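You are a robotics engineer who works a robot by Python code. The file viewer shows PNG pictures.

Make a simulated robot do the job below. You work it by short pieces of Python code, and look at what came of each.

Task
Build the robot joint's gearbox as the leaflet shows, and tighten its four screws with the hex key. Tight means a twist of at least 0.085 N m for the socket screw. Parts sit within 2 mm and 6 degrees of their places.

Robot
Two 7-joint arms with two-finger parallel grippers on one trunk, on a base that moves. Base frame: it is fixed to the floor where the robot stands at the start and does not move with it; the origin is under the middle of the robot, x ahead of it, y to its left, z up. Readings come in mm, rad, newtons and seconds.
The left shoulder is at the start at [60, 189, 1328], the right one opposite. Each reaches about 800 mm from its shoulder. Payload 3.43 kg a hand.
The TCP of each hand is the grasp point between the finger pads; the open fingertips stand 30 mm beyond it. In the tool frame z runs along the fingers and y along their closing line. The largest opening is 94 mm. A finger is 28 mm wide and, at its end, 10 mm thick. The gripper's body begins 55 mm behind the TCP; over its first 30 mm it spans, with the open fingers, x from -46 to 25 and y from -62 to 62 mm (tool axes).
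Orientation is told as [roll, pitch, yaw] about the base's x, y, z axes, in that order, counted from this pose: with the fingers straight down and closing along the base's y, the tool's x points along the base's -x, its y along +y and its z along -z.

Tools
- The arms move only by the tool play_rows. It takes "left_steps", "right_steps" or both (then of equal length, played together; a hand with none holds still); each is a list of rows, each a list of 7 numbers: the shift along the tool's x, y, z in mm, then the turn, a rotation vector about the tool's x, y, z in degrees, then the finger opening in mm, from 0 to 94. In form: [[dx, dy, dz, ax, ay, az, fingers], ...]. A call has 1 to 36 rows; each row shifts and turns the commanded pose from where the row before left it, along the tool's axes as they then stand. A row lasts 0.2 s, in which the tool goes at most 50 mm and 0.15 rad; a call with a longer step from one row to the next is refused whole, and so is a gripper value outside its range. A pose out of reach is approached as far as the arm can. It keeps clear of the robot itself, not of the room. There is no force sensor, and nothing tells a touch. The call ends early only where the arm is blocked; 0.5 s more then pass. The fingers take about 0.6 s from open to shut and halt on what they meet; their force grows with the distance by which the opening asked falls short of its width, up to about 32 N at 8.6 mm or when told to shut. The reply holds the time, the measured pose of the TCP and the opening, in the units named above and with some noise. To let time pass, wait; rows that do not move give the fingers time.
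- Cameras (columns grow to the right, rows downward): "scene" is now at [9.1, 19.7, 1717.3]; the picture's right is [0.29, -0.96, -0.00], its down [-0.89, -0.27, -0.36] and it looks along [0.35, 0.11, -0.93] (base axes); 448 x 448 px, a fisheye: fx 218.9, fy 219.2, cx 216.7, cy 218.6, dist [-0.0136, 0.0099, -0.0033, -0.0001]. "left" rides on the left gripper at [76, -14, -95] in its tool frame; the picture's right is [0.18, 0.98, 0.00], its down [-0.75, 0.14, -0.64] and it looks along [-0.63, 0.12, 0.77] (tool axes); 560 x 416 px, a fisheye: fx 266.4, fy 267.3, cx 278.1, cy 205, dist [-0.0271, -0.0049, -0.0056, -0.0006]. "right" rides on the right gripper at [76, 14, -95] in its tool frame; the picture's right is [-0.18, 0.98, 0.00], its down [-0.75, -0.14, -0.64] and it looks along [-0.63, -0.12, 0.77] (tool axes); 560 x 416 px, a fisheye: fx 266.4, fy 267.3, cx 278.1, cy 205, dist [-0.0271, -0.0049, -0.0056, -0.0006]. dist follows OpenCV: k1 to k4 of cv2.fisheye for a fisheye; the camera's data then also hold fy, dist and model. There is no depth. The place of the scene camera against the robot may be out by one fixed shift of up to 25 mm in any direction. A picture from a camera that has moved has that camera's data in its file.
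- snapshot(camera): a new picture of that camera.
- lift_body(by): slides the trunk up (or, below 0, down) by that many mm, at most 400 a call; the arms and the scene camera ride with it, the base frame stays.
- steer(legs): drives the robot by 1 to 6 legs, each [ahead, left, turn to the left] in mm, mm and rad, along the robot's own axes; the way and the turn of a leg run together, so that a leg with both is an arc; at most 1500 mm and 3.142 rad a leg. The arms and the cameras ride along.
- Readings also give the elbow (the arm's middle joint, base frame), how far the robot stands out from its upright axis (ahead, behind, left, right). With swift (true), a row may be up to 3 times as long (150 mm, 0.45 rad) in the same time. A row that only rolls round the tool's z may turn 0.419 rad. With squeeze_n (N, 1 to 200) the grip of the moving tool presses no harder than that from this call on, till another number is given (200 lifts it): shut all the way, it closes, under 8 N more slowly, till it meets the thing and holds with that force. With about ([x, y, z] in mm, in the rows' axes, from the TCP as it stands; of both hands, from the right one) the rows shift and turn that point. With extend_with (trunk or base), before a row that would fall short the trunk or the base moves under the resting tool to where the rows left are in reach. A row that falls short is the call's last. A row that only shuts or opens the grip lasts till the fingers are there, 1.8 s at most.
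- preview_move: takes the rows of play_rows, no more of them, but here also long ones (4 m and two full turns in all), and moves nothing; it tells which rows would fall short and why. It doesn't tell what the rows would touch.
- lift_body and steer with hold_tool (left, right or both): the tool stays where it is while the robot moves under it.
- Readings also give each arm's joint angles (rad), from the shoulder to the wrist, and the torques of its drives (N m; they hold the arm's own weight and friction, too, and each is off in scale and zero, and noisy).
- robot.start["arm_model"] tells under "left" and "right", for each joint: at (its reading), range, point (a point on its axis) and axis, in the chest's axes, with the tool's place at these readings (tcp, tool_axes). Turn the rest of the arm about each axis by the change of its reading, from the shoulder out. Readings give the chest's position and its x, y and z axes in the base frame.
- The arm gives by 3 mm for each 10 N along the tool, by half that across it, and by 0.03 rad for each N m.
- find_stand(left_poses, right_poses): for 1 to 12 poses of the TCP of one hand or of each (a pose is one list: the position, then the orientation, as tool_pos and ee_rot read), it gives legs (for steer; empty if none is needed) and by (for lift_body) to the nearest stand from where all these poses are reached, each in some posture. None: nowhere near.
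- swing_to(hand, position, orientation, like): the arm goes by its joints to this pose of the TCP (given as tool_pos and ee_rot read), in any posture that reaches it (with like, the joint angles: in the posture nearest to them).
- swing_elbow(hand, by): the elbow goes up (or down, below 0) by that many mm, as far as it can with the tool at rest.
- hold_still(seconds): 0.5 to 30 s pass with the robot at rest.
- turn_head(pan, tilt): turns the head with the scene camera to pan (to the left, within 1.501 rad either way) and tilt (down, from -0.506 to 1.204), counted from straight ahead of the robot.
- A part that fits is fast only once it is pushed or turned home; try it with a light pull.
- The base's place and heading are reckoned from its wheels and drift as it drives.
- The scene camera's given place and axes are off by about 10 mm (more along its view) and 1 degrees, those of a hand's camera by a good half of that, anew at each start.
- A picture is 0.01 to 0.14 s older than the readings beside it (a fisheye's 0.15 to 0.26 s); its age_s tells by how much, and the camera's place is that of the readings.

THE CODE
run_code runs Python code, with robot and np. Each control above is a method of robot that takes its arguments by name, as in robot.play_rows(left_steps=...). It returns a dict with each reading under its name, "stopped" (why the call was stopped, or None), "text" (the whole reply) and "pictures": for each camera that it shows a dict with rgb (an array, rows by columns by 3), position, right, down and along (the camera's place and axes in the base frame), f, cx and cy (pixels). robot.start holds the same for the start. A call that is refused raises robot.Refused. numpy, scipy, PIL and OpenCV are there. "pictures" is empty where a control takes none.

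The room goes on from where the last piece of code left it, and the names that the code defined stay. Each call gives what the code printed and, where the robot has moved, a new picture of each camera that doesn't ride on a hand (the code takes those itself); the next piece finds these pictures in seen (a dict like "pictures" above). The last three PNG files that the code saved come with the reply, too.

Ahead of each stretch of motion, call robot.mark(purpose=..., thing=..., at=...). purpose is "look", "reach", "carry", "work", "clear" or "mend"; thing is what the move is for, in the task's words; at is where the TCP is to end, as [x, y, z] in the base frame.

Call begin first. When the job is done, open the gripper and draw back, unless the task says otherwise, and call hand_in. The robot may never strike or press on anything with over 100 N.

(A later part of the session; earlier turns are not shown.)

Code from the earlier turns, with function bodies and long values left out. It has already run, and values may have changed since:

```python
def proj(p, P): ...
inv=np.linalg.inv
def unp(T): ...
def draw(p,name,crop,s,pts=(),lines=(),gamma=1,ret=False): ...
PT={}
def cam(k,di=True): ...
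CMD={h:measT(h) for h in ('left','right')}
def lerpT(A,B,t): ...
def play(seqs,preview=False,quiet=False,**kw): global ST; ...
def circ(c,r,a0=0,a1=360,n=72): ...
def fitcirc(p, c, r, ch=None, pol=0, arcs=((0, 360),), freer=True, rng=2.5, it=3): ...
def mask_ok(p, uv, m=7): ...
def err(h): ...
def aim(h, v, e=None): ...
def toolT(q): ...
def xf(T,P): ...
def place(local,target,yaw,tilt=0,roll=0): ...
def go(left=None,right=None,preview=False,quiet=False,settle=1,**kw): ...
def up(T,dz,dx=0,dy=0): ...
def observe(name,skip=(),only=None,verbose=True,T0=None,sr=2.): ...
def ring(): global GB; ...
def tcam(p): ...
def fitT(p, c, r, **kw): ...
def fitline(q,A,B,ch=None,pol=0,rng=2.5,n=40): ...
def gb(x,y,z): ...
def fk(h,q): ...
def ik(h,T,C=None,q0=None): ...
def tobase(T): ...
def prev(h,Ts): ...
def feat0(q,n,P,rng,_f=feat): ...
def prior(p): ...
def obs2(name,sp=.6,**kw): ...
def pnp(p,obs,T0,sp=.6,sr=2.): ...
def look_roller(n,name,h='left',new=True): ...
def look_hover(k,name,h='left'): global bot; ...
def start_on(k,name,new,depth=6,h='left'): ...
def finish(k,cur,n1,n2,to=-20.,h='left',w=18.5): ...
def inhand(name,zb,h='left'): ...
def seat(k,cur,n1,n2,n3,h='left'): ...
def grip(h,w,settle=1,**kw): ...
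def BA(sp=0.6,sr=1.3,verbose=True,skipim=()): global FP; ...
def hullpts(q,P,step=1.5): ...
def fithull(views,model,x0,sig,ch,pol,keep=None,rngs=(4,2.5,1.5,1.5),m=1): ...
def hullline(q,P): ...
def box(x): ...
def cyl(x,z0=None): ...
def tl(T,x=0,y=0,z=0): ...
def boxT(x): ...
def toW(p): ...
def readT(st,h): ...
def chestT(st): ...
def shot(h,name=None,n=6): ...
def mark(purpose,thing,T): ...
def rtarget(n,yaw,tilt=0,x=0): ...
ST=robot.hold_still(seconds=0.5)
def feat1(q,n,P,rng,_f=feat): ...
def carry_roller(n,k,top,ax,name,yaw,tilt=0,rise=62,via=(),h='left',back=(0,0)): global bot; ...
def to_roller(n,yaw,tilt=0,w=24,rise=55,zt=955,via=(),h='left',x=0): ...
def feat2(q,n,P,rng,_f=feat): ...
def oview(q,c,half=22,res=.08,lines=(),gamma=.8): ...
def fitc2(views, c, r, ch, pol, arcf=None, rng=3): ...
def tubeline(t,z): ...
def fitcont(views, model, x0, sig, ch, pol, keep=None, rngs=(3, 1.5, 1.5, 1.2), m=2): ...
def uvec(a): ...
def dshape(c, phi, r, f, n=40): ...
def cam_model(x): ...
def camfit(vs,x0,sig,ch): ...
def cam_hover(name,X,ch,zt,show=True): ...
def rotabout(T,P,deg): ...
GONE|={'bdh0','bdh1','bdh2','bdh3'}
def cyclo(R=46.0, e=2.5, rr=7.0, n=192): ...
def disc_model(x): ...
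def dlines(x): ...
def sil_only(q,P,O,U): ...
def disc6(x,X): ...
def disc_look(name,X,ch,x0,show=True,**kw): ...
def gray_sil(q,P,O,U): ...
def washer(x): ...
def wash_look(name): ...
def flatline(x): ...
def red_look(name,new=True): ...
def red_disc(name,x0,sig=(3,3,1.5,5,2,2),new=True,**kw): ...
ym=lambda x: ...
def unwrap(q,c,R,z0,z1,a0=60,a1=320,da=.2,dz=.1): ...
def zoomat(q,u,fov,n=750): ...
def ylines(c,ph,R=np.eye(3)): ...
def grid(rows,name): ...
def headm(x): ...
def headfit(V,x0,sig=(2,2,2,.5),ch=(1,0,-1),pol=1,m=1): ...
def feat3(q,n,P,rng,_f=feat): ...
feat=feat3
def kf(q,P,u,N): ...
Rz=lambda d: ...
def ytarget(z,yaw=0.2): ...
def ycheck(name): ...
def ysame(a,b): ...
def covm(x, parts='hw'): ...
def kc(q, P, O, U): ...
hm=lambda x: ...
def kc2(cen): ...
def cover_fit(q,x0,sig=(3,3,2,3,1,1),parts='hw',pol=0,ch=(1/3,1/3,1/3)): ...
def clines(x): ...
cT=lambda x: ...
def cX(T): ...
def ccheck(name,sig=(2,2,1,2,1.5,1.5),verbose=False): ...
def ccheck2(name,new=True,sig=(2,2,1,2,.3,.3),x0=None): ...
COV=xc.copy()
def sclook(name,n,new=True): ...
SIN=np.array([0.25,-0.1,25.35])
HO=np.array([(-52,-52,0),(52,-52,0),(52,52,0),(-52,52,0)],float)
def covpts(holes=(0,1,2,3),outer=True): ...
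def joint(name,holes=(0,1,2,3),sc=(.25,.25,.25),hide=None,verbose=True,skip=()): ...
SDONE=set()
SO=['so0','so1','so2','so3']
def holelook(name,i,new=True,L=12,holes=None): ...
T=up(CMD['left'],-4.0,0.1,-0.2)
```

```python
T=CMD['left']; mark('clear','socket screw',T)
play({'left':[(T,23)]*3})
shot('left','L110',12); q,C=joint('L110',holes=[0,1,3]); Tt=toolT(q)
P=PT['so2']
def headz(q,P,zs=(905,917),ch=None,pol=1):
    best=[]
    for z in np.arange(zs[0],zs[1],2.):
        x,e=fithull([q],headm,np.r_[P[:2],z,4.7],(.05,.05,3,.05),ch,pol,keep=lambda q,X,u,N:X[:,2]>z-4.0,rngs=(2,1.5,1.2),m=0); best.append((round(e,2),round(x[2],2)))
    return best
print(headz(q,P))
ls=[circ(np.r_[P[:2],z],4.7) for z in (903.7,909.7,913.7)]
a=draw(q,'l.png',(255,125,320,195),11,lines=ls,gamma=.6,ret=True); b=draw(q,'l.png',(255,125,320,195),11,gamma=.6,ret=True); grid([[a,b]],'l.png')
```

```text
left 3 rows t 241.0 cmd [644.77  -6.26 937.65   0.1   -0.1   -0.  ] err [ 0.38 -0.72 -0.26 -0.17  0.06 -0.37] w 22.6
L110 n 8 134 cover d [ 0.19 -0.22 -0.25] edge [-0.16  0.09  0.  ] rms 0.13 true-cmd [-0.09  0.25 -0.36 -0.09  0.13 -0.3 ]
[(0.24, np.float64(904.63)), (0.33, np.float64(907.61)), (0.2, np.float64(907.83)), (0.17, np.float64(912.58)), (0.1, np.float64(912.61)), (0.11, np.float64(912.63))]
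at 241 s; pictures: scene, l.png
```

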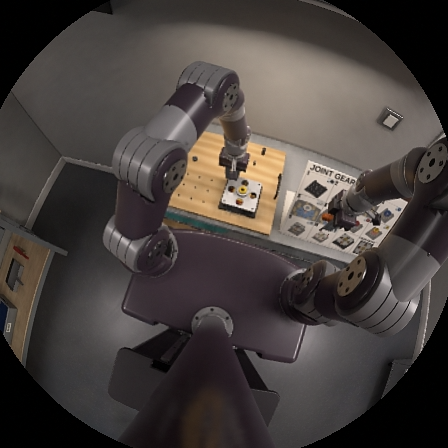

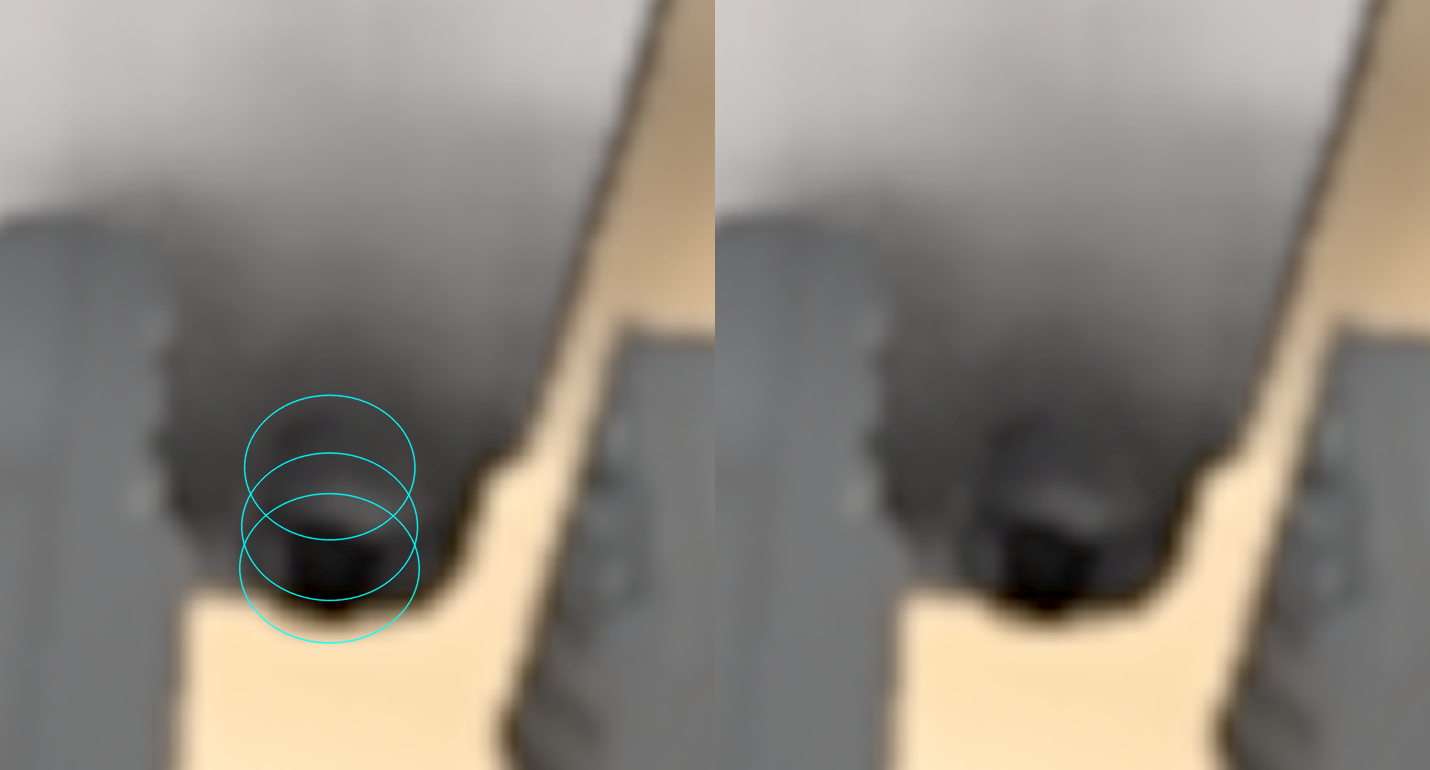

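```python
SDONE.add(2); COV=COV+np.r_[0.22,-0.1,0,-0.24,0,0]
def reach_screw(n,name,rise=26):
    Ts=aim('left',np.r_[PT[n][:2],905.6,0,0,0],np.array([-0.3,0.2,0.0,-0.08,0.08,0]))
    mark('reach','socket screw',Ts)
    go(left=[(up(CMD['left'],rise),None,16,12),(up(Ts,36),23,44,24),(Ts,23,12)],settle=3)
    return sclook(name,n)
Tt,y=reach_screw('sc0','L111')
```

```text
left 12 rows t 243.5 cmd [763.09 -74.54 905.6    0.08  -0.08   0.  ] err [-0.93 -0.1  -0.81 -0.15  0.07 -0.11] w 22.6
L111 DI [-0.51  1.52 -0.11 -1.45  1.64 -0.15] {'sc2': [0.0, 0.1]}
true-cmd [ 0.35 -0.12  0.38 -0.08  0.13 -0.03]
head [-0.24 -0.26 -0.  ] 4.488306511643929 0.14 in tool [ 0.91  0.07 26.28]
at 244 s; pictures: scene, l.png
```

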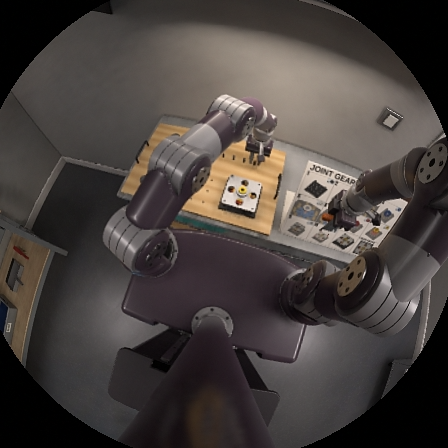

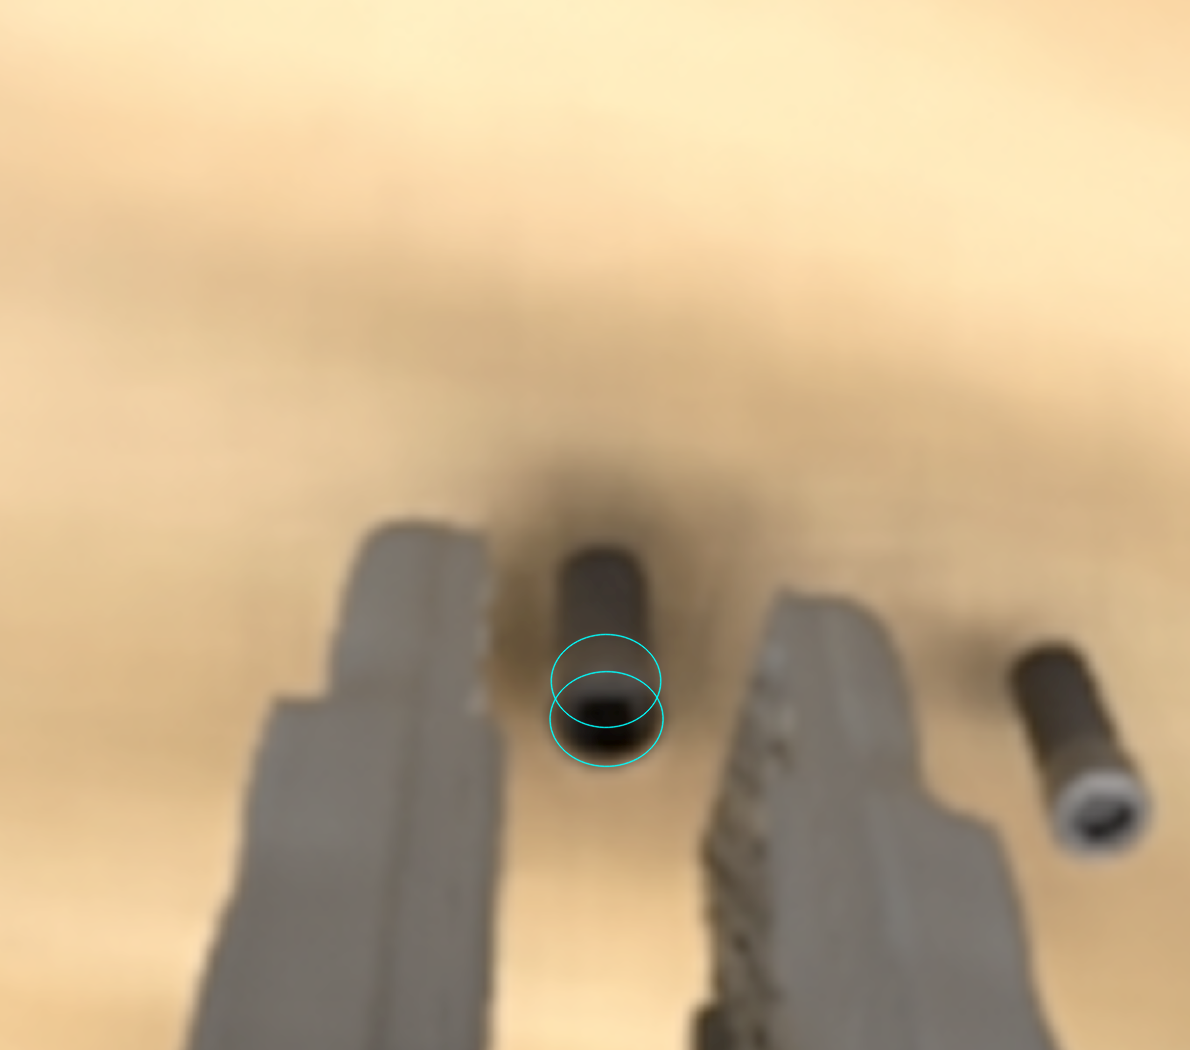

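```python
def feat4(q,n,P,rng,_f=feat):
    if n.startswith('sc'):
        d=q['position']-P
        if d[2]/np.linalg.norm(d)<.5 or np.linalg.norm(d)>240: return None
        y,e=headfit([q],np.r_[P,4.68],sig=(2,2,.001,.3),m=0)
        return (proj(q,y[:3]),.3) if e<.17 and abs(y[3]-4.65)<.35 else None
    return _f(q,n,P,rng)
feat=feat4
q=obs2('L111'); Tt=toolT(q); print(unp(Tt)-unp(CMD['left']),xf(inv(Tt),PT['sc0']))
print(headfit([q],np.r_[PT['sc1'],4.68],sig=(2,2,.001,.3),m=0),mask_ok(q,proj(q,PT['sc1']),6),fitcirc(q,PT['tube'],3.3,None,1))
draw(q,'l.png',(0,0,560,300),3,gamma=.8,lines=clines(COV)+[circ(PT['tube'],7)]+[circ(PT[n],4.7) for n in ('sc0','sc1','sc2')])
```

```text
L111 DI [-0.3   1.63  0.14 -1.41  1.56 -0.82] {'sc0': [0.0, 0.2], 'sc1': [0.0, -0.1], 'sc2': [-0.0, 0.0]}
[ 0.54  0.11  0.25 -0.06  0.14 -0.06] [ 0.87  0.11 26.15]
(array([763.03, -29.41, 879.7 ,   4.6 ]), 0.07755832600106921) True (array([831.74, -99.83, 895.3 ]), np.float64(3.8885843578217596), 0.37074523917602786)
at 244 s; pictures: l.png
```

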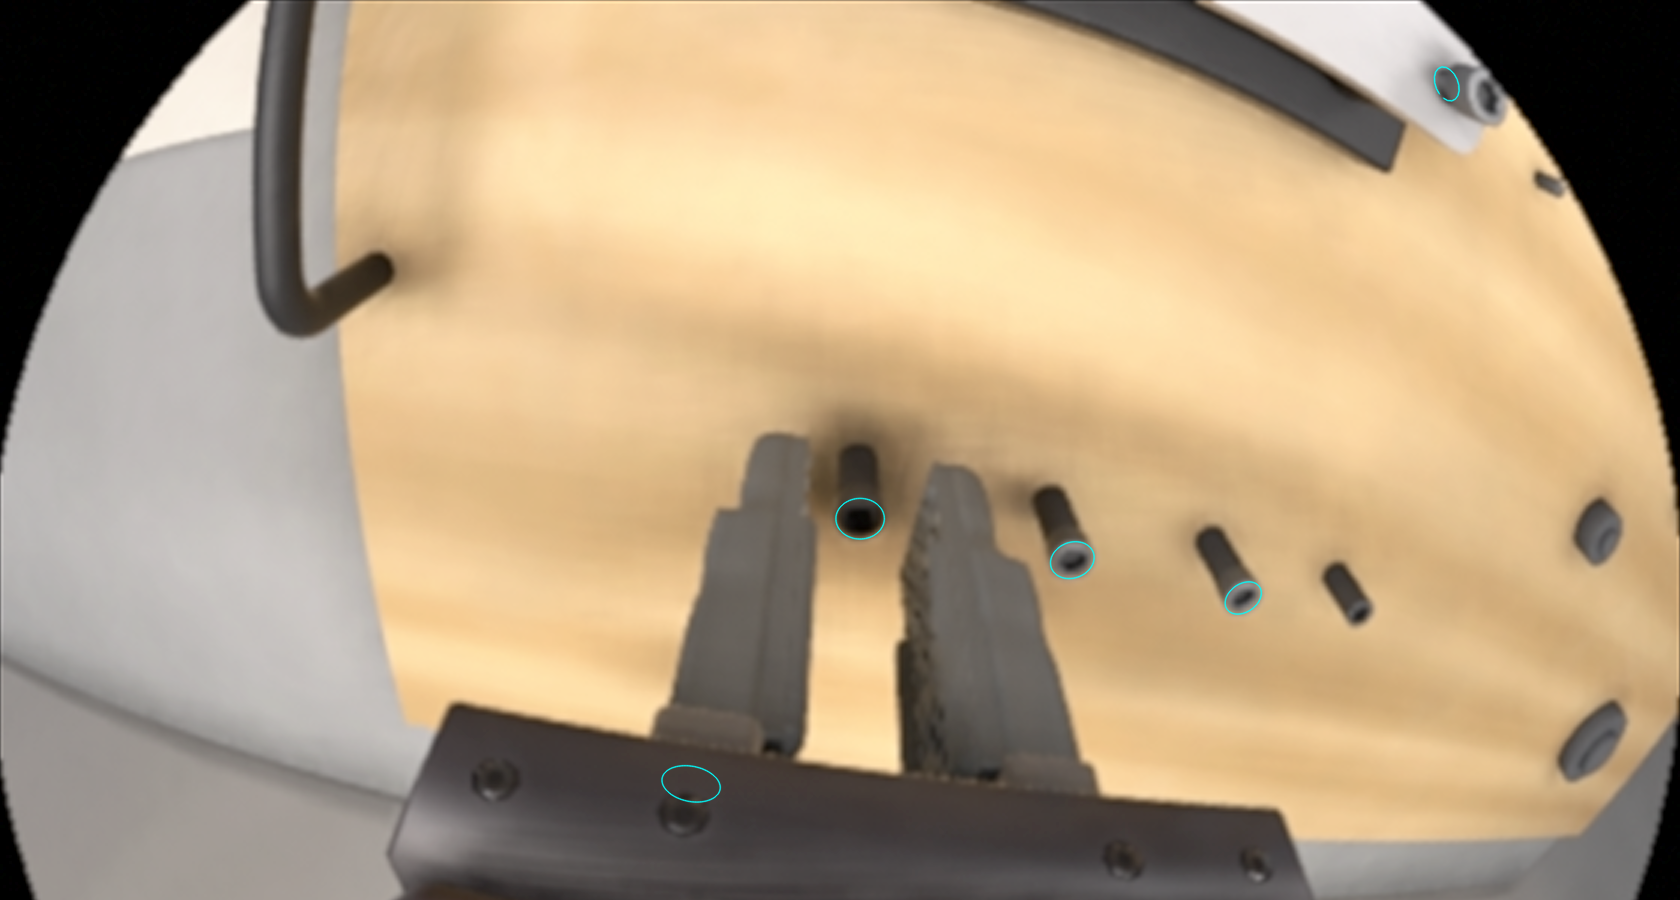

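```python
def take_screw(n,name,L0,dz=0):
    global SIN
    T=tl(CMD['left'],0,L0[1]*.8 if abs(L0[1])>.5 else 0,dz)
    play({'left':[(T,15),(T,0),(T,0),(T,0)]},squeeze_n=12)
    shot('left',name,8); q=obs2(name,skip=[n]); Tt=toolT(q); SIN=xf(inv(Tt),PT[n]); print('SIN',SIN,ST['left_gripper_width']); SIN[1]=-0.1+(SIN[1]+0.1)*.2; GONE.add(n)
    assert 7<ST['left_gripper_width']<10
def carry_screw(i,name,e=(-0.4,0.0,0.3),lift=62):
    tg=xf(cT(COV),HO[i])*.7+.3*PT[SO[i]]
    Th=aim('left',unp(place(SIN,[tg[0],tg[1],903.7+20+3.0],0)),np.r_[e,-0.08,0.08,0.05])
    d=(Th[:2,3]-CMD['left'][:2,3]); d=d/np.linalg.norm(d)*14
    mark('carry','socket screw',Th)
    go(left=[(up(CMD['left'],20),None,9,4),(up(CMD['left'],lift,*d),None,26,18),(up(Th,15),None,40,12),(Th,None,8)],settle=3)
    return holelook(name,i,L=14)
take_screw('sc0','L112',xf(inv(Tt),PT['sc0']))
Tt,H,tip=carry_screw(0,'L113',e=(0,-0.4,0.3))
draw(cam('L113'),'l2.png',(0,0,560,300),2,gamma=.8,lines=clines(COV))
```

```text
left 4 rows t 245.3 cmd [763.09 -74.54 905.6    0.08  -0.08   0.  ] err [-0.38  0.56 -0.88 -0.18  0.01 -0.07] w 8.9
L112 DI [-0.63  1.   -0.49 -0.96  0.95 -1.34] {'sc1': [0.0, 0.0], 'sc2': [0.0, 0.1]}
SIN [ 0.53  0.04 26.12] 8.9
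left 15 rows t 248.4 cmd [ 540.63 -109.38  952.52    0.08   -0.08   -0.05] err [-1.41 -0.16 -0.54 -0.22 -0.03  0.03] w 8.7
L113 n 8 98 cover d [ 0.02 -0.11  0.04] edge [-0.02  0.14  1.09] rms 0.14 true-cmd [-0.71  0.11 -0.46 -0.12  0.01  0.02]
[0.28, -11.13, -7.62, -2.17, 0.12, -0.04, -0.01] 8.7
tip-hole [-0.64  0.53  2.21] tip-post [-1.18  0.7   7.42]
at 248 s; pictures: scene, l.png, l2.png
```

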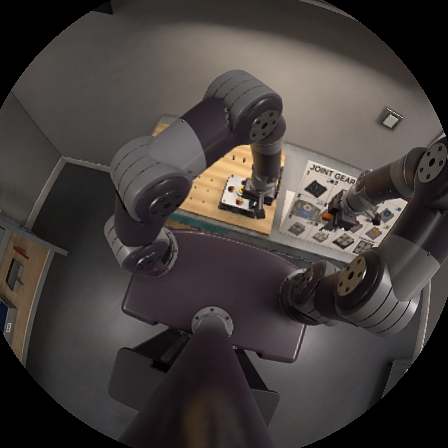

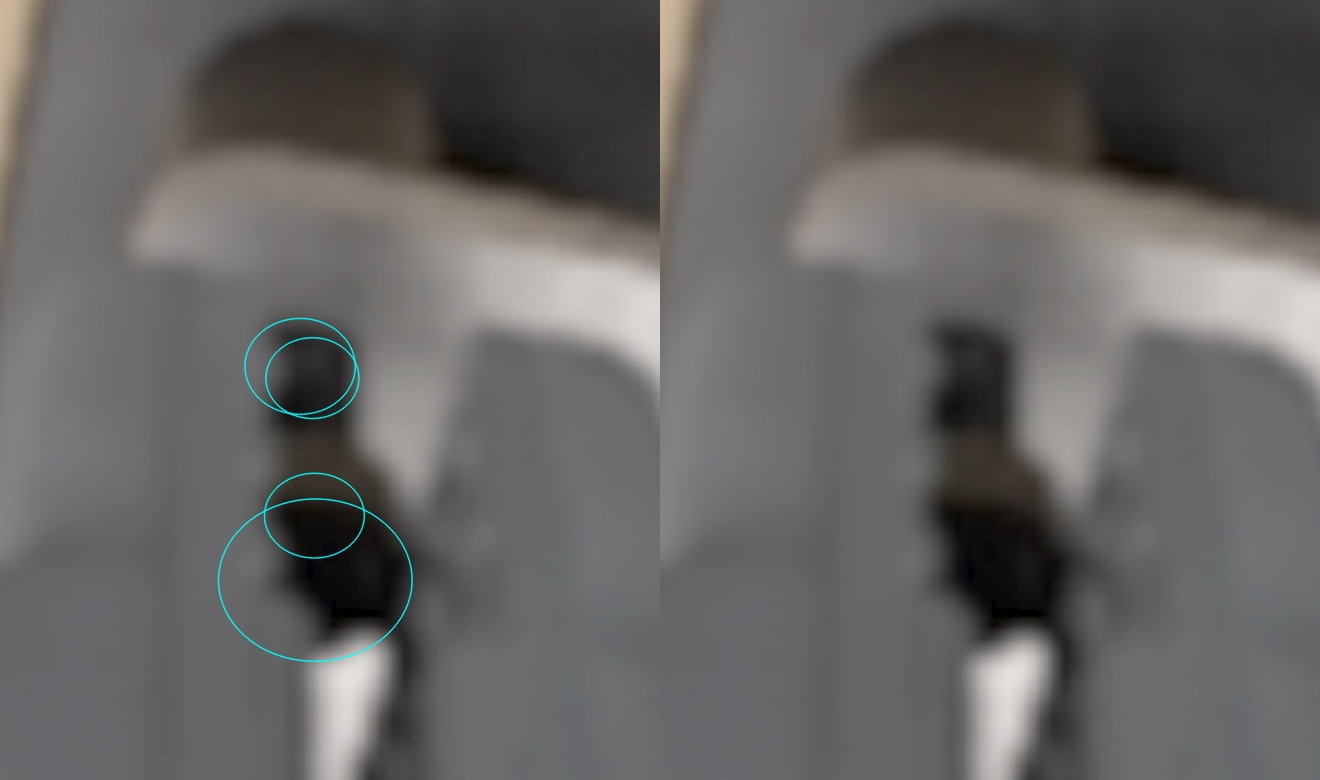

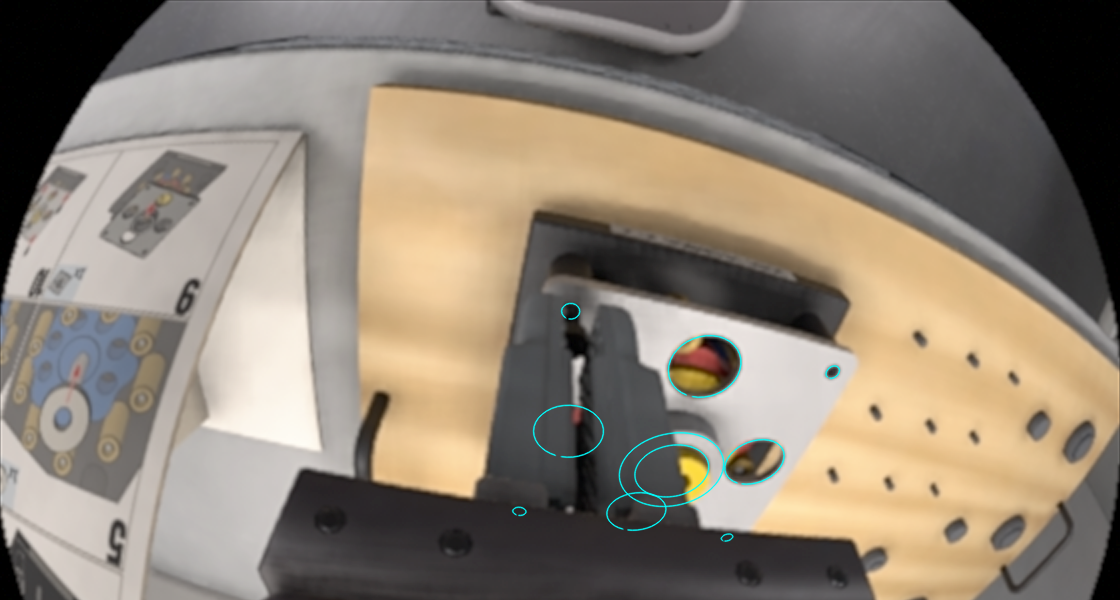

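```python
def nudge(dx,dy,dz,h='left',n=3,g=0,settle=2):
    T0=CMD[h]; T=up(T0,dz,dx,dy); seq=[]
    for k in range(1,n+1): seq.append((up(T0,dz*(k/n)**1.5,dx,dy),g))
    play({h:seq+[(T,g)]*settle},quiet=True); return T
mark('carry','socket screw',up(CMD['left'],-5.4,.7,-.5))
nudge(.7,-.5,-5.4)
Tt,H,tip=holelook('L114',0,L=14)
```

```text
L114 n 8 99 cover d [-0.01 -0.05  0.04] edge [0.  0.2 1.1] rms 0.13 true-cmd [ 0.22 -0.52  0.28 -0.11 -0.   -0.01]
[0.24, -10.99, -8.03, -2.16, 0.11, -0.14, -0.02] 8.7
tip-hole [ 1.01 -0.67 -2.46] tip-post [ 0.42 -0.44  2.75]
at 250 s; pictures: scene, l.png
```

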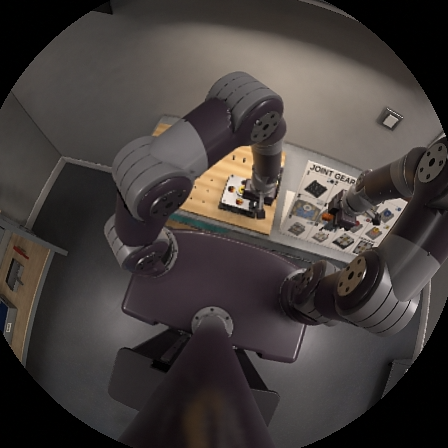

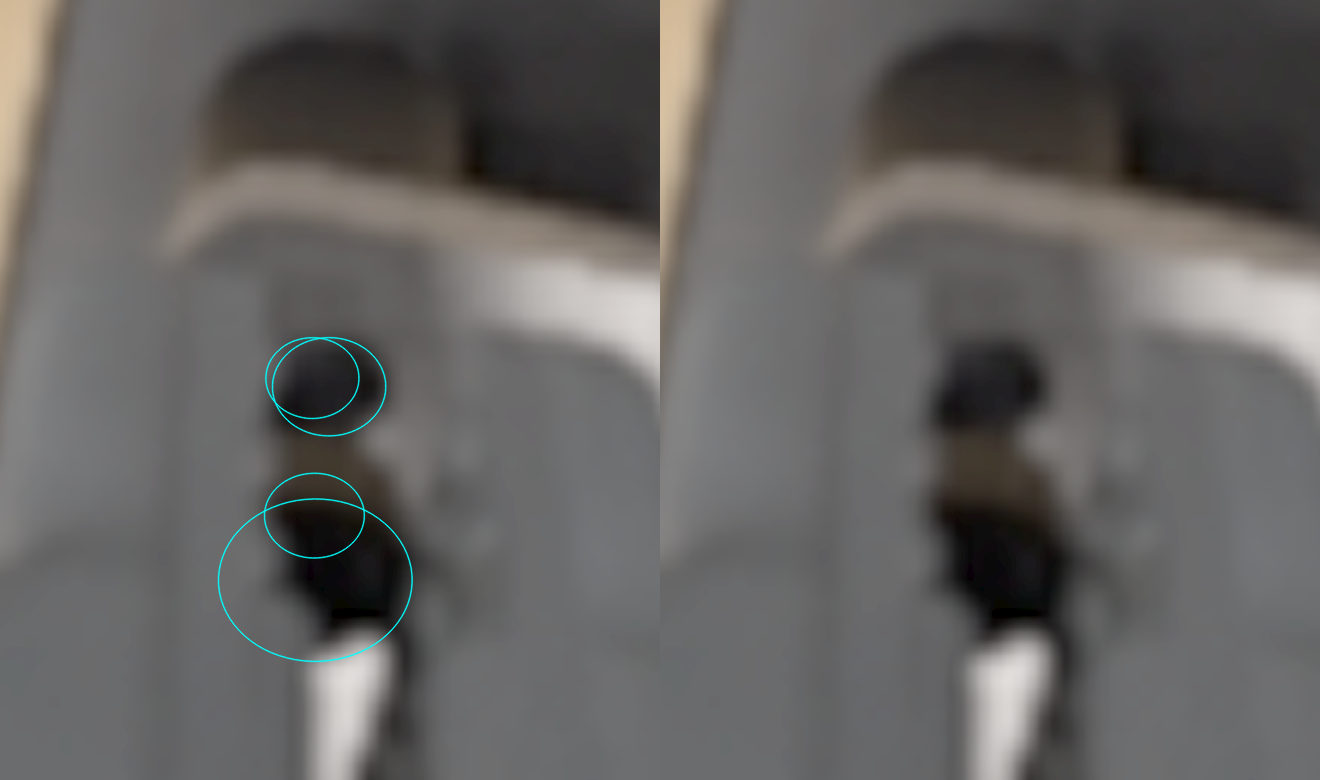

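```python
mark('carry','socket screw',up(CMD['left'],-4,-.45,.35))
nudge(-.45,.35,-4)
Tt,H,tip=holelook('L115',0,L=12)
```

```text
L115 n 8 99 cover d [-0.02 -0.05 -0.  ] edge [-0.01  0.18  1.07] rms 0.15 true-cmd [-0.03 -0.88  0.89 -0.11  0.05 -0.01]
[0.08, -11.09, -7.61, -2.22, 0.14, -0.12, -0.01] 8.7
tip-hole [ 0.4  -0.73 -3.84] tip-post [-0.23 -0.45  1.37]
at 251 s; pictures: scene, l.png
```

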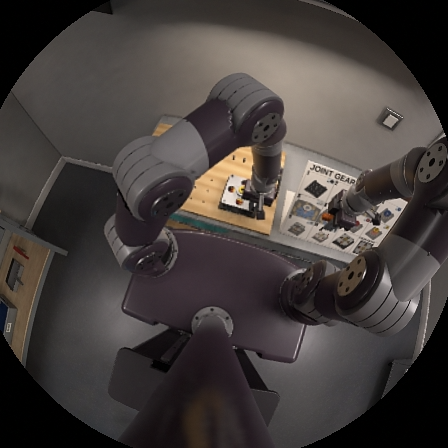

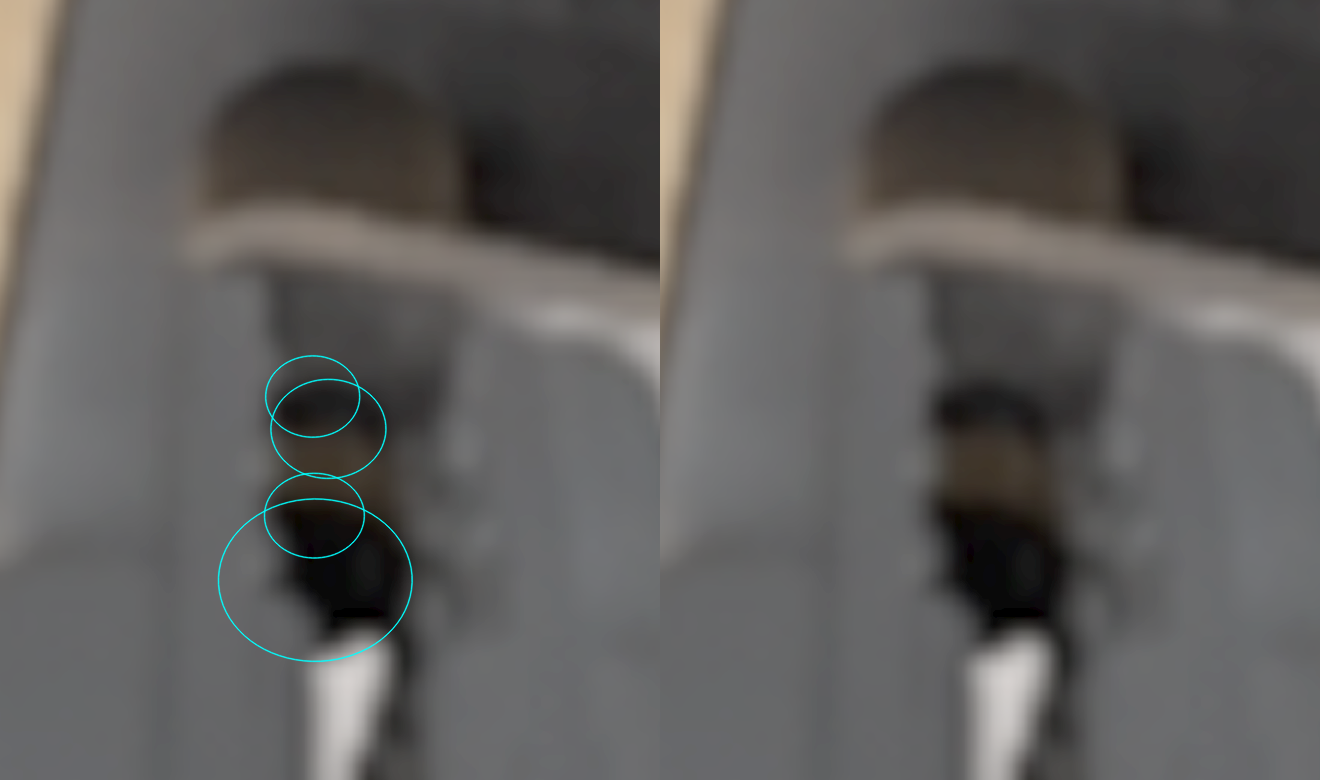

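```python
mark('carry','socket screw',up(CMD['left'],-3.5,0,.45))
nudge(0,.45,-3.5)
Tt,H,tip=holelook('L116',0,L=12)
```

```text
L116 n 8 94 cover d [ 0.01 -0.02  0.02] edge [0.01 0.08 1.12] rms 0.19 true-cmd [ 0.01 -0.58 -0.25 -0.11 -0.04  0.01]
[-0.25, -11.53, -8.33, -2.92, 0.14, -0.31, -0.02] 8.7
tip-hole [ 0.33  0.04 -8.48] tip-post [-0.26  0.32 -3.27]
at 252 s; pictures: scene, l.png
```

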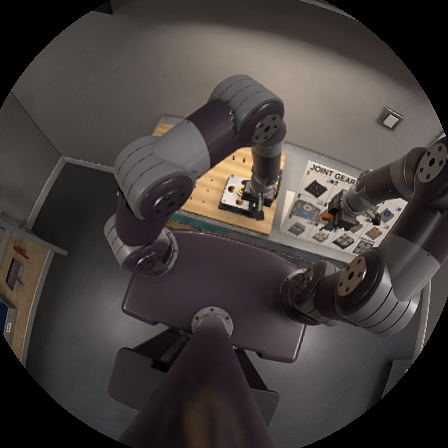

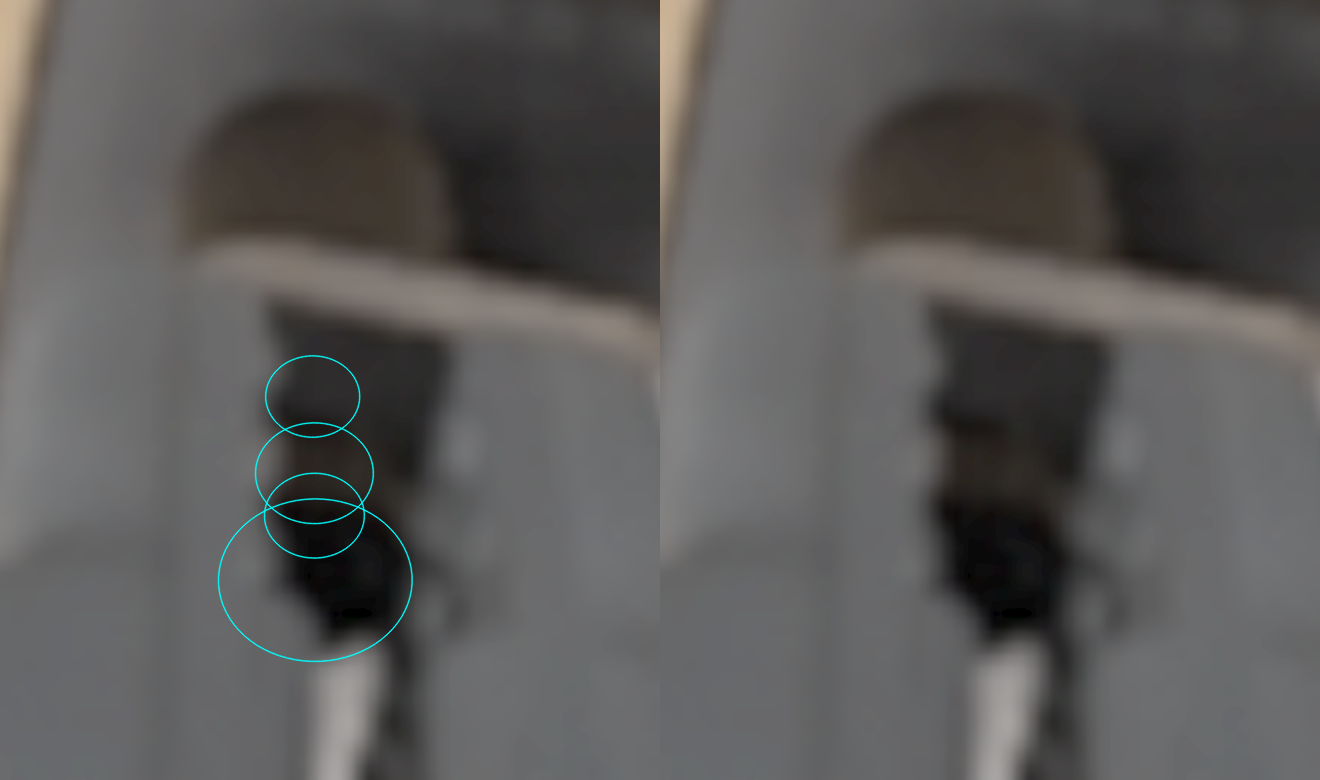

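```python
def release_screw(name,i):
    T=CMD['left']; mark('clear','socket screw',T)
    play({'left':[(T,23)]*3},quiet=True); SDONE.add(i)
    shot('left',name,12); q,C=joint(name,holes=[j for j in range(4) if j not in SDONE]); P=PT[SO[i]]
    print(headz(q,P,zs=(909,916)))
    ls=[circ(np.r_[P[:2],z],4.7) for z in (906.6,912.6)]
    a=draw(q,'l.png',(255,125,320,195),11,lines=ls,gamma=.6,ret=True); b=draw(q,'l.png',(255,125,320,195),11,gamma=.6,ret=True); grid([[a,b]],'l2.png')
release_screw('L117',0)
```

```text
L117 n 8 110 cover d [-0.05 -0.01  0.09] edge [0.   0.08 1.1 ] rms 0.16 true-cmd [ 1.11 -1.45 -0.18 -0.12 -0.08  0.1 ]
[(0.46, np.float64(912.38)), (0.27, np.float64(912.35)), (0.24, np.float64(912.38)), (0.23, np.float64(912.37))]
at 253 s; pictures: scene, l2.png
```

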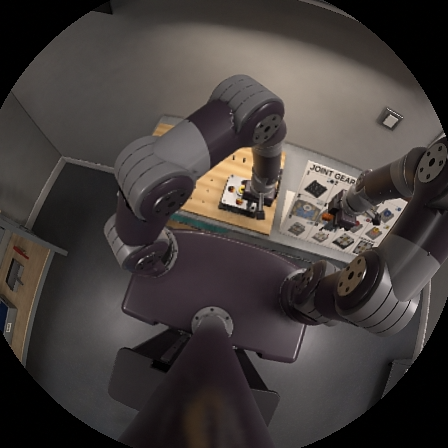

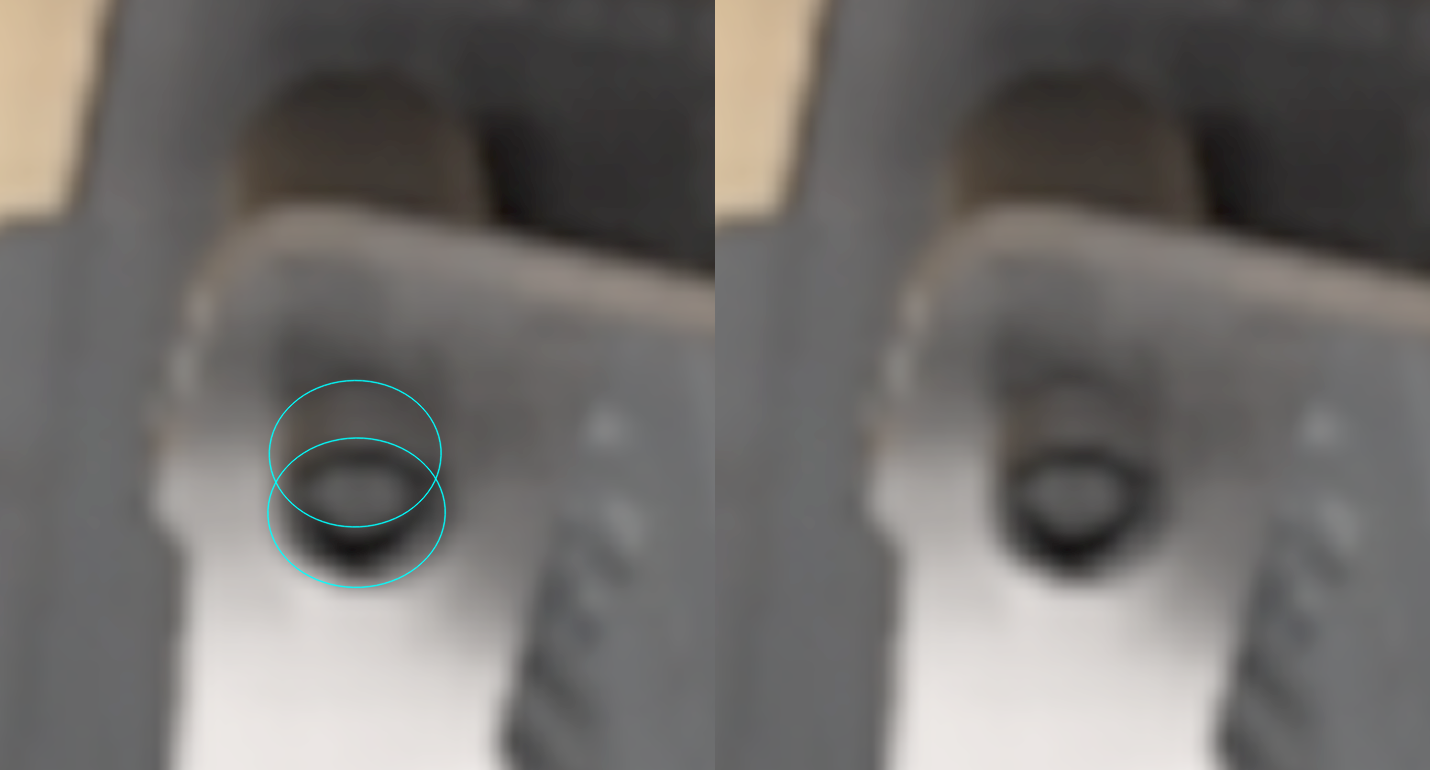

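```python
def reach_screw(n,name,rise=42,via=54):
    Ts=aim('left',np.r_[PT[n][:2],905.6,0,0,0],np.array([0.1,0.15,0.1,-0.08,0.08,0]))
    mark('reach','socket screw',Ts)
    go(left=[(up(CMD['left'],rise),None,20,16),(up(Ts,via),23,44,30),(Ts,23,14)],settle=3)
    shot('left',name,8); q=obs2(name); Tt=toolT(q); L0=xf(inv(Tt),PT[n]); print('true-cmd',unp(Tt)-unp(CMD['left']),'in tool',L0)
    draw(q,'l.png',(0,0,560,300),2,gamma=.8,lines=[circ(PT[n],4.7)]); return L0
L0=reach_screw('sc1','L118')
```

```text
left 15 rows t 255.8 cmd [762.87 -29.53 905.5    0.08  -0.08   0.  ] err [-0.71 -0.8   1.65 -0.13  0.02  0.  ] w 22.8
L118 DI [ 0.89  0.3   1.17 -1.36  1.06 -1.06] {'sc1': [0.1, -0.0], 'sc2': [0.0, 0.1]}
true-cmd [ 0.18  0.42  1.05 -0.04  0.09  0.03] in tool [ 0.09 -0.28 26.85]
at 256 s; pictures: scene, l.png
```

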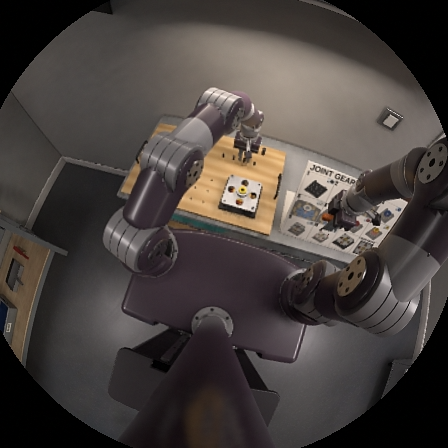

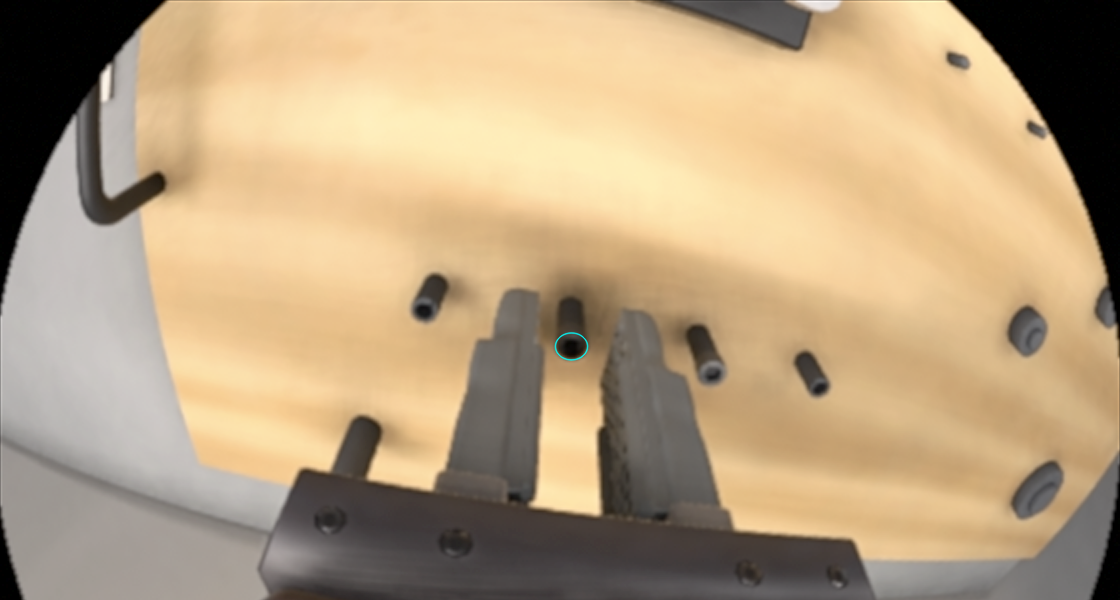

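```python
def tubem(x): return np.r_[circ(x[:3],x[3],0,350,36),circ([x[0],x[1],x[2]-12],x[3],0,350,36)]
def tubefit(V,x0,sig): return fithull(V,tubem,x0,sig,(1,0,-1),1,keep=lambda q,P,u,N:P[:,2]>x0[2]-11,rngs=(2.5,1.5,1.2,1.2),m=0)
for k,n in [('L111','sc3'),('L112','sc3'),('L118','sc3'),('L118','sc0')]:
    print(k,n,tubefit([cam(k)],np.r_[PT[n][:2],873.5,4.2],(.05,.5,2,.3)),PT[n])
```

```text
L111 sc3 (array([763.46,  60.35, 873.61,   4.06]), 0.07530942797762567) [763.46  60.44 879.7 ]
L112 sc3 (array([763.46,  60.47, 873.76,   4.05]), 0.11620393542104518) [763.46  60.44 879.7 ]
L118 sc3 (array([763.46,  60.38, 873.58,   4.12]), 0.0891142836211083) [763.46  60.44 879.7 ]
L118 sc0 (array([762.79, -74.6 , 873.46,   4.16]), 0.09506748554333054) [762.79 -74.34 879.7 ]
at 256 s; pictures: none, as the robot has not moved
```

```python
def feat5(q,n,P,rng,_f=feat):
    if n.startswith('tb'):
        d=q['position']-P
        if d[2]/np.linalg.norm(d)<.5 or np.linalg.norm(d)>240: return None
        y,e=tubefit([q],np.r_[P,4.1],(2,2,.001,.3))
        return (proj(q,y[:3]),.35) if e<.15 and abs(y[3]-4.1)<.3 else None
    return _f(q,n,P,rng)
feat=feat5
PT['tb3']=np.array([763.46,60.42,873.6]); PT['tb0']=np.array([762.79,-74.5,873.6])
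q=obs2('L118'); L0=xf(inv(toolT(q)),PT['sc1']); print(L0)
def carry_screw(i,name,e=(-0.4,0.0,0.3),lift=62):
    tg=xf(cT(COV),HO[i])*.6+.4*PT[SO[i]]
    Th=aim('left',unp(place(SIN,[tg[0],tg[1],903.7+18+3.0],0)),np.r_[e,-0.08,0.08,0.05])
    d=(Th[:2,3]-CMD['left'][:2,3]); d=d/np.linalg.norm(d)*14
    mark('carry','socket screw',Th)
    go(left=[(up(CMD['left'],20),None,9,4),(up(CMD['left'],lift,*d),None,26,18),(up(Th,17),None,40,12),(Th,None,8)],settle=3)
    return holelook(name,i,L=12)
take_screw('sc1','L119',L0,dz=0.8)
PT['tb1']=np.r_[PT['sc1'][:2],873.6]
Tt,H,tip=carry_screw(1,'L120',e=(-0.4,-0.3,0.3))
```

```text
L118 DI [ 0.89  0.31  1.23 -1.4   1.21 -1.22] {'sc1': [0.0, -0.0], 'sc2': [-0.0, 0.1], 'tb3': [0.0, 0.0], 'tb0': [0.1, 0.1]}
[ 0.14 -0.32 26.81]
left 4 rows t 257.6 cmd [762.86 -29.53 904.7    0.08  -0.08   0.  ] err [-0.93  0.01 -0.74 -0.09 -0.09 -0.17] w 9.0
L119 DI [-0.2   1.34 -0.31 -1.56  1.94 -0.49] {'sc2': [0.1, 0.0], 'tb3': [-0.0, -0.0], 'tb0': [-0.0, 0.1]}
SIN [-0.12 -0.09 25.49] 9.0
left 13 rows t 260.3 cmd [ 644.37 -110.58  949.89    0.08   -0.08   -0.05] err [-1.3  -0.6   0.45 -0.12 -0.05 -0.04] w 8.6
L120 n 6 169 cover d [ 0.12 -0.06  0.05] edge [-0.15  0.01  1.22] rms 0.12 true-cmd [-0.8  -0.22  0.43 -0.06  0.06 -0.02]
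[0.48, -13.2, -9.01, -3.4, 0.1, -0.01, -0.04] 8.6
tip-hole [-0.41  0.27  3.18] tip-post [-0.69 -0.29  8.3 ]
at 260 s; pictures: scene, l.png
```

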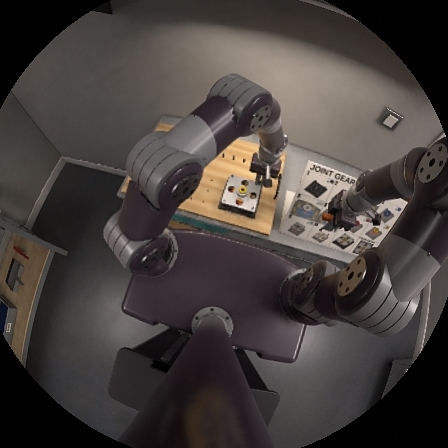

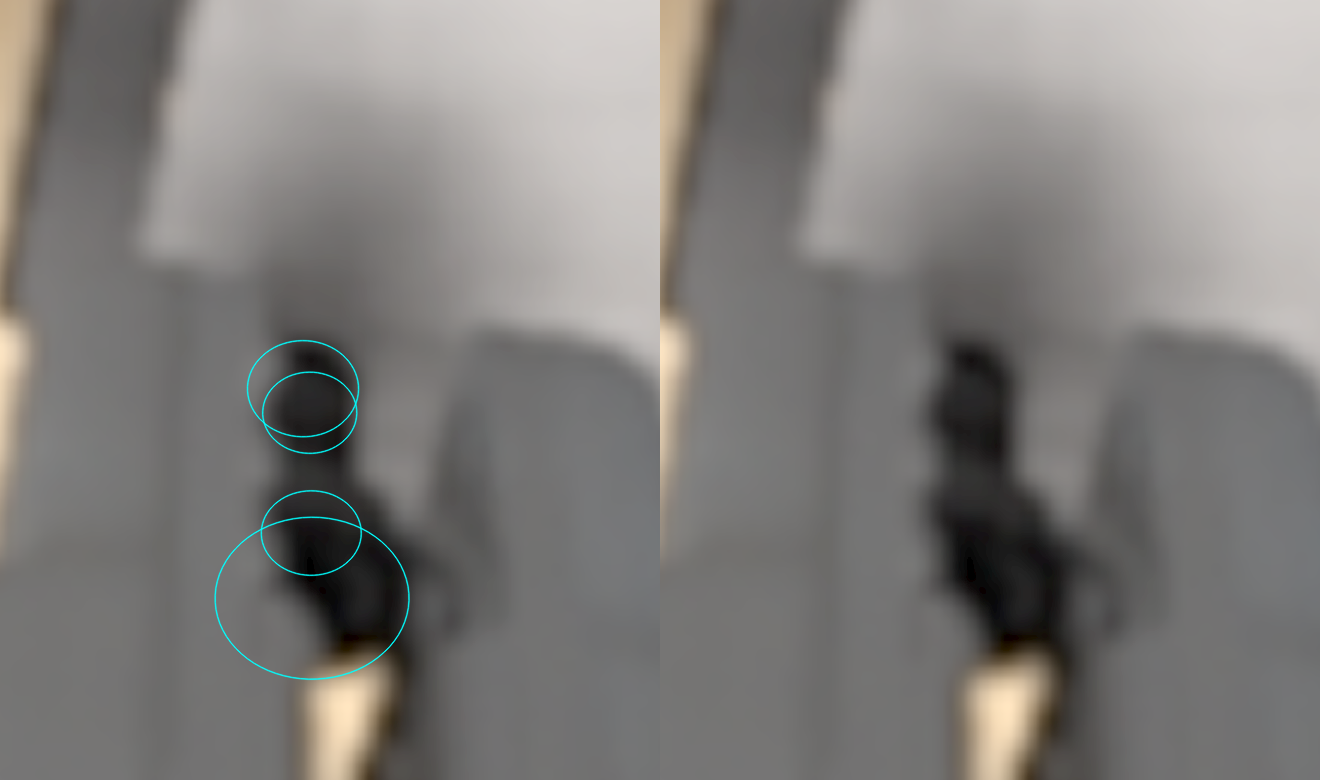

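```python
mark('carry','socket screw',up(CMD['left'],-6.2,0,.3))
nudge(0,.3,-6.2)
Tt,H,tip=holelook('L121',1,L=12)
```

```text
L121 n 6 167 cover d [ 0.01 -0.04  0.06] edge [-0.17 -0.02  1.25] rms 0.14 true-cmd [ 0.1  -1.02  0.36 -0.09  0.06 -0.05]
[0.16, -13.91, -8.63, -2.87, 0.1, -0.1, -0.03] 8.6
tip-hole [ 0.59 -0.3  -3.08] tip-post [ 0.21 -0.82  2.04]
at 261 s; pictures: scene, l.png
```

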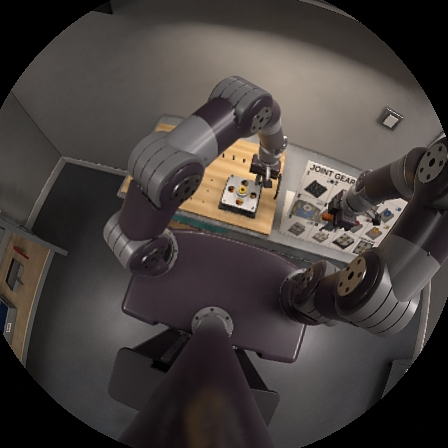

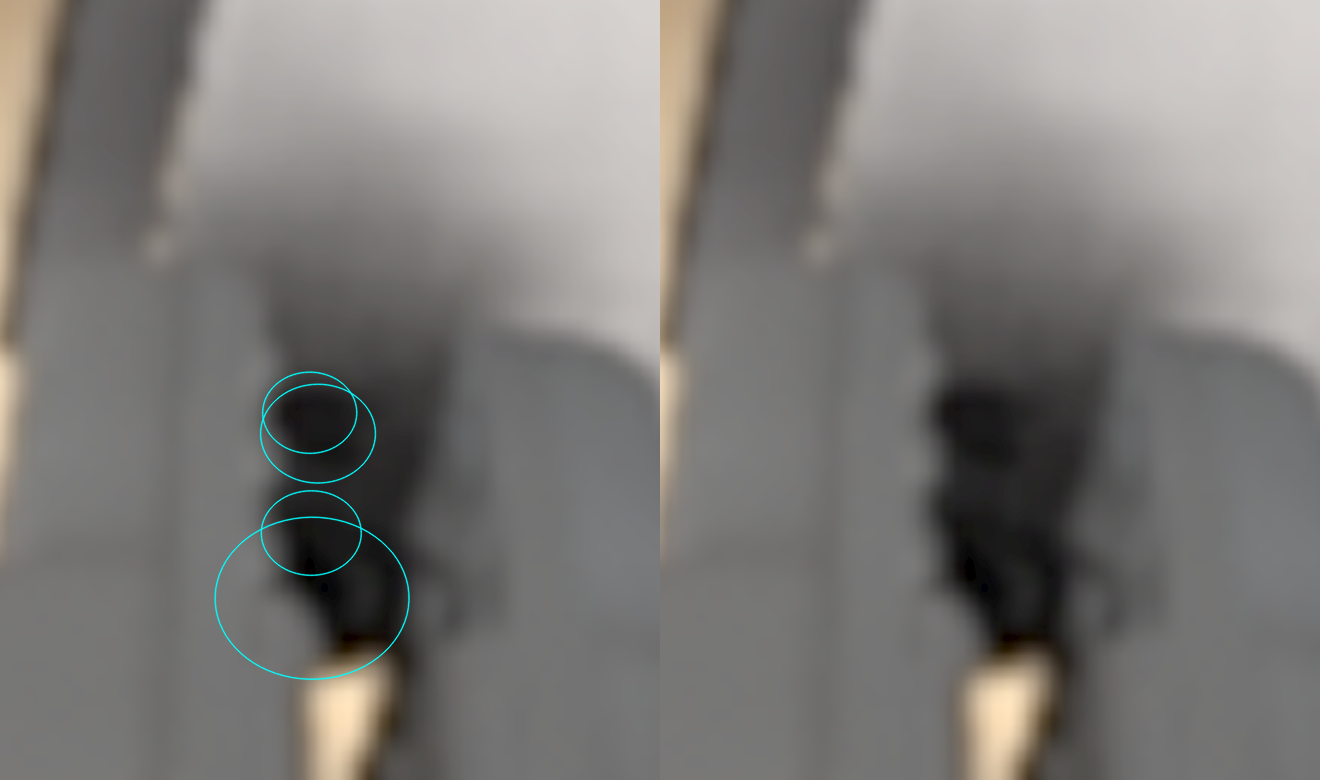

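```python
mark('carry','socket screw',up(CMD['left'],-5,-.15,.65))
nudge(-.15,.65,-5,n=4)
Tt,H,tip=holelook('L122',1,L=12)
```

```text
L122 n 6 167 cover d [ 0.08 -0.12  0.05] edge [-0.16 -0.02  1.23] rms 0.13 true-cmd [-0.36 -0.76  3.46 -0.05  0.11 -0.07]
[0.75, -10.83, -7.51, -2.94, 0.08, -0.31, -0.06] 8.7
tip-hole [-0.04  0.68 -4.98] tip-post [-0.36  0.07  0.14]
at 263 s; pictures: scene, l.png
```

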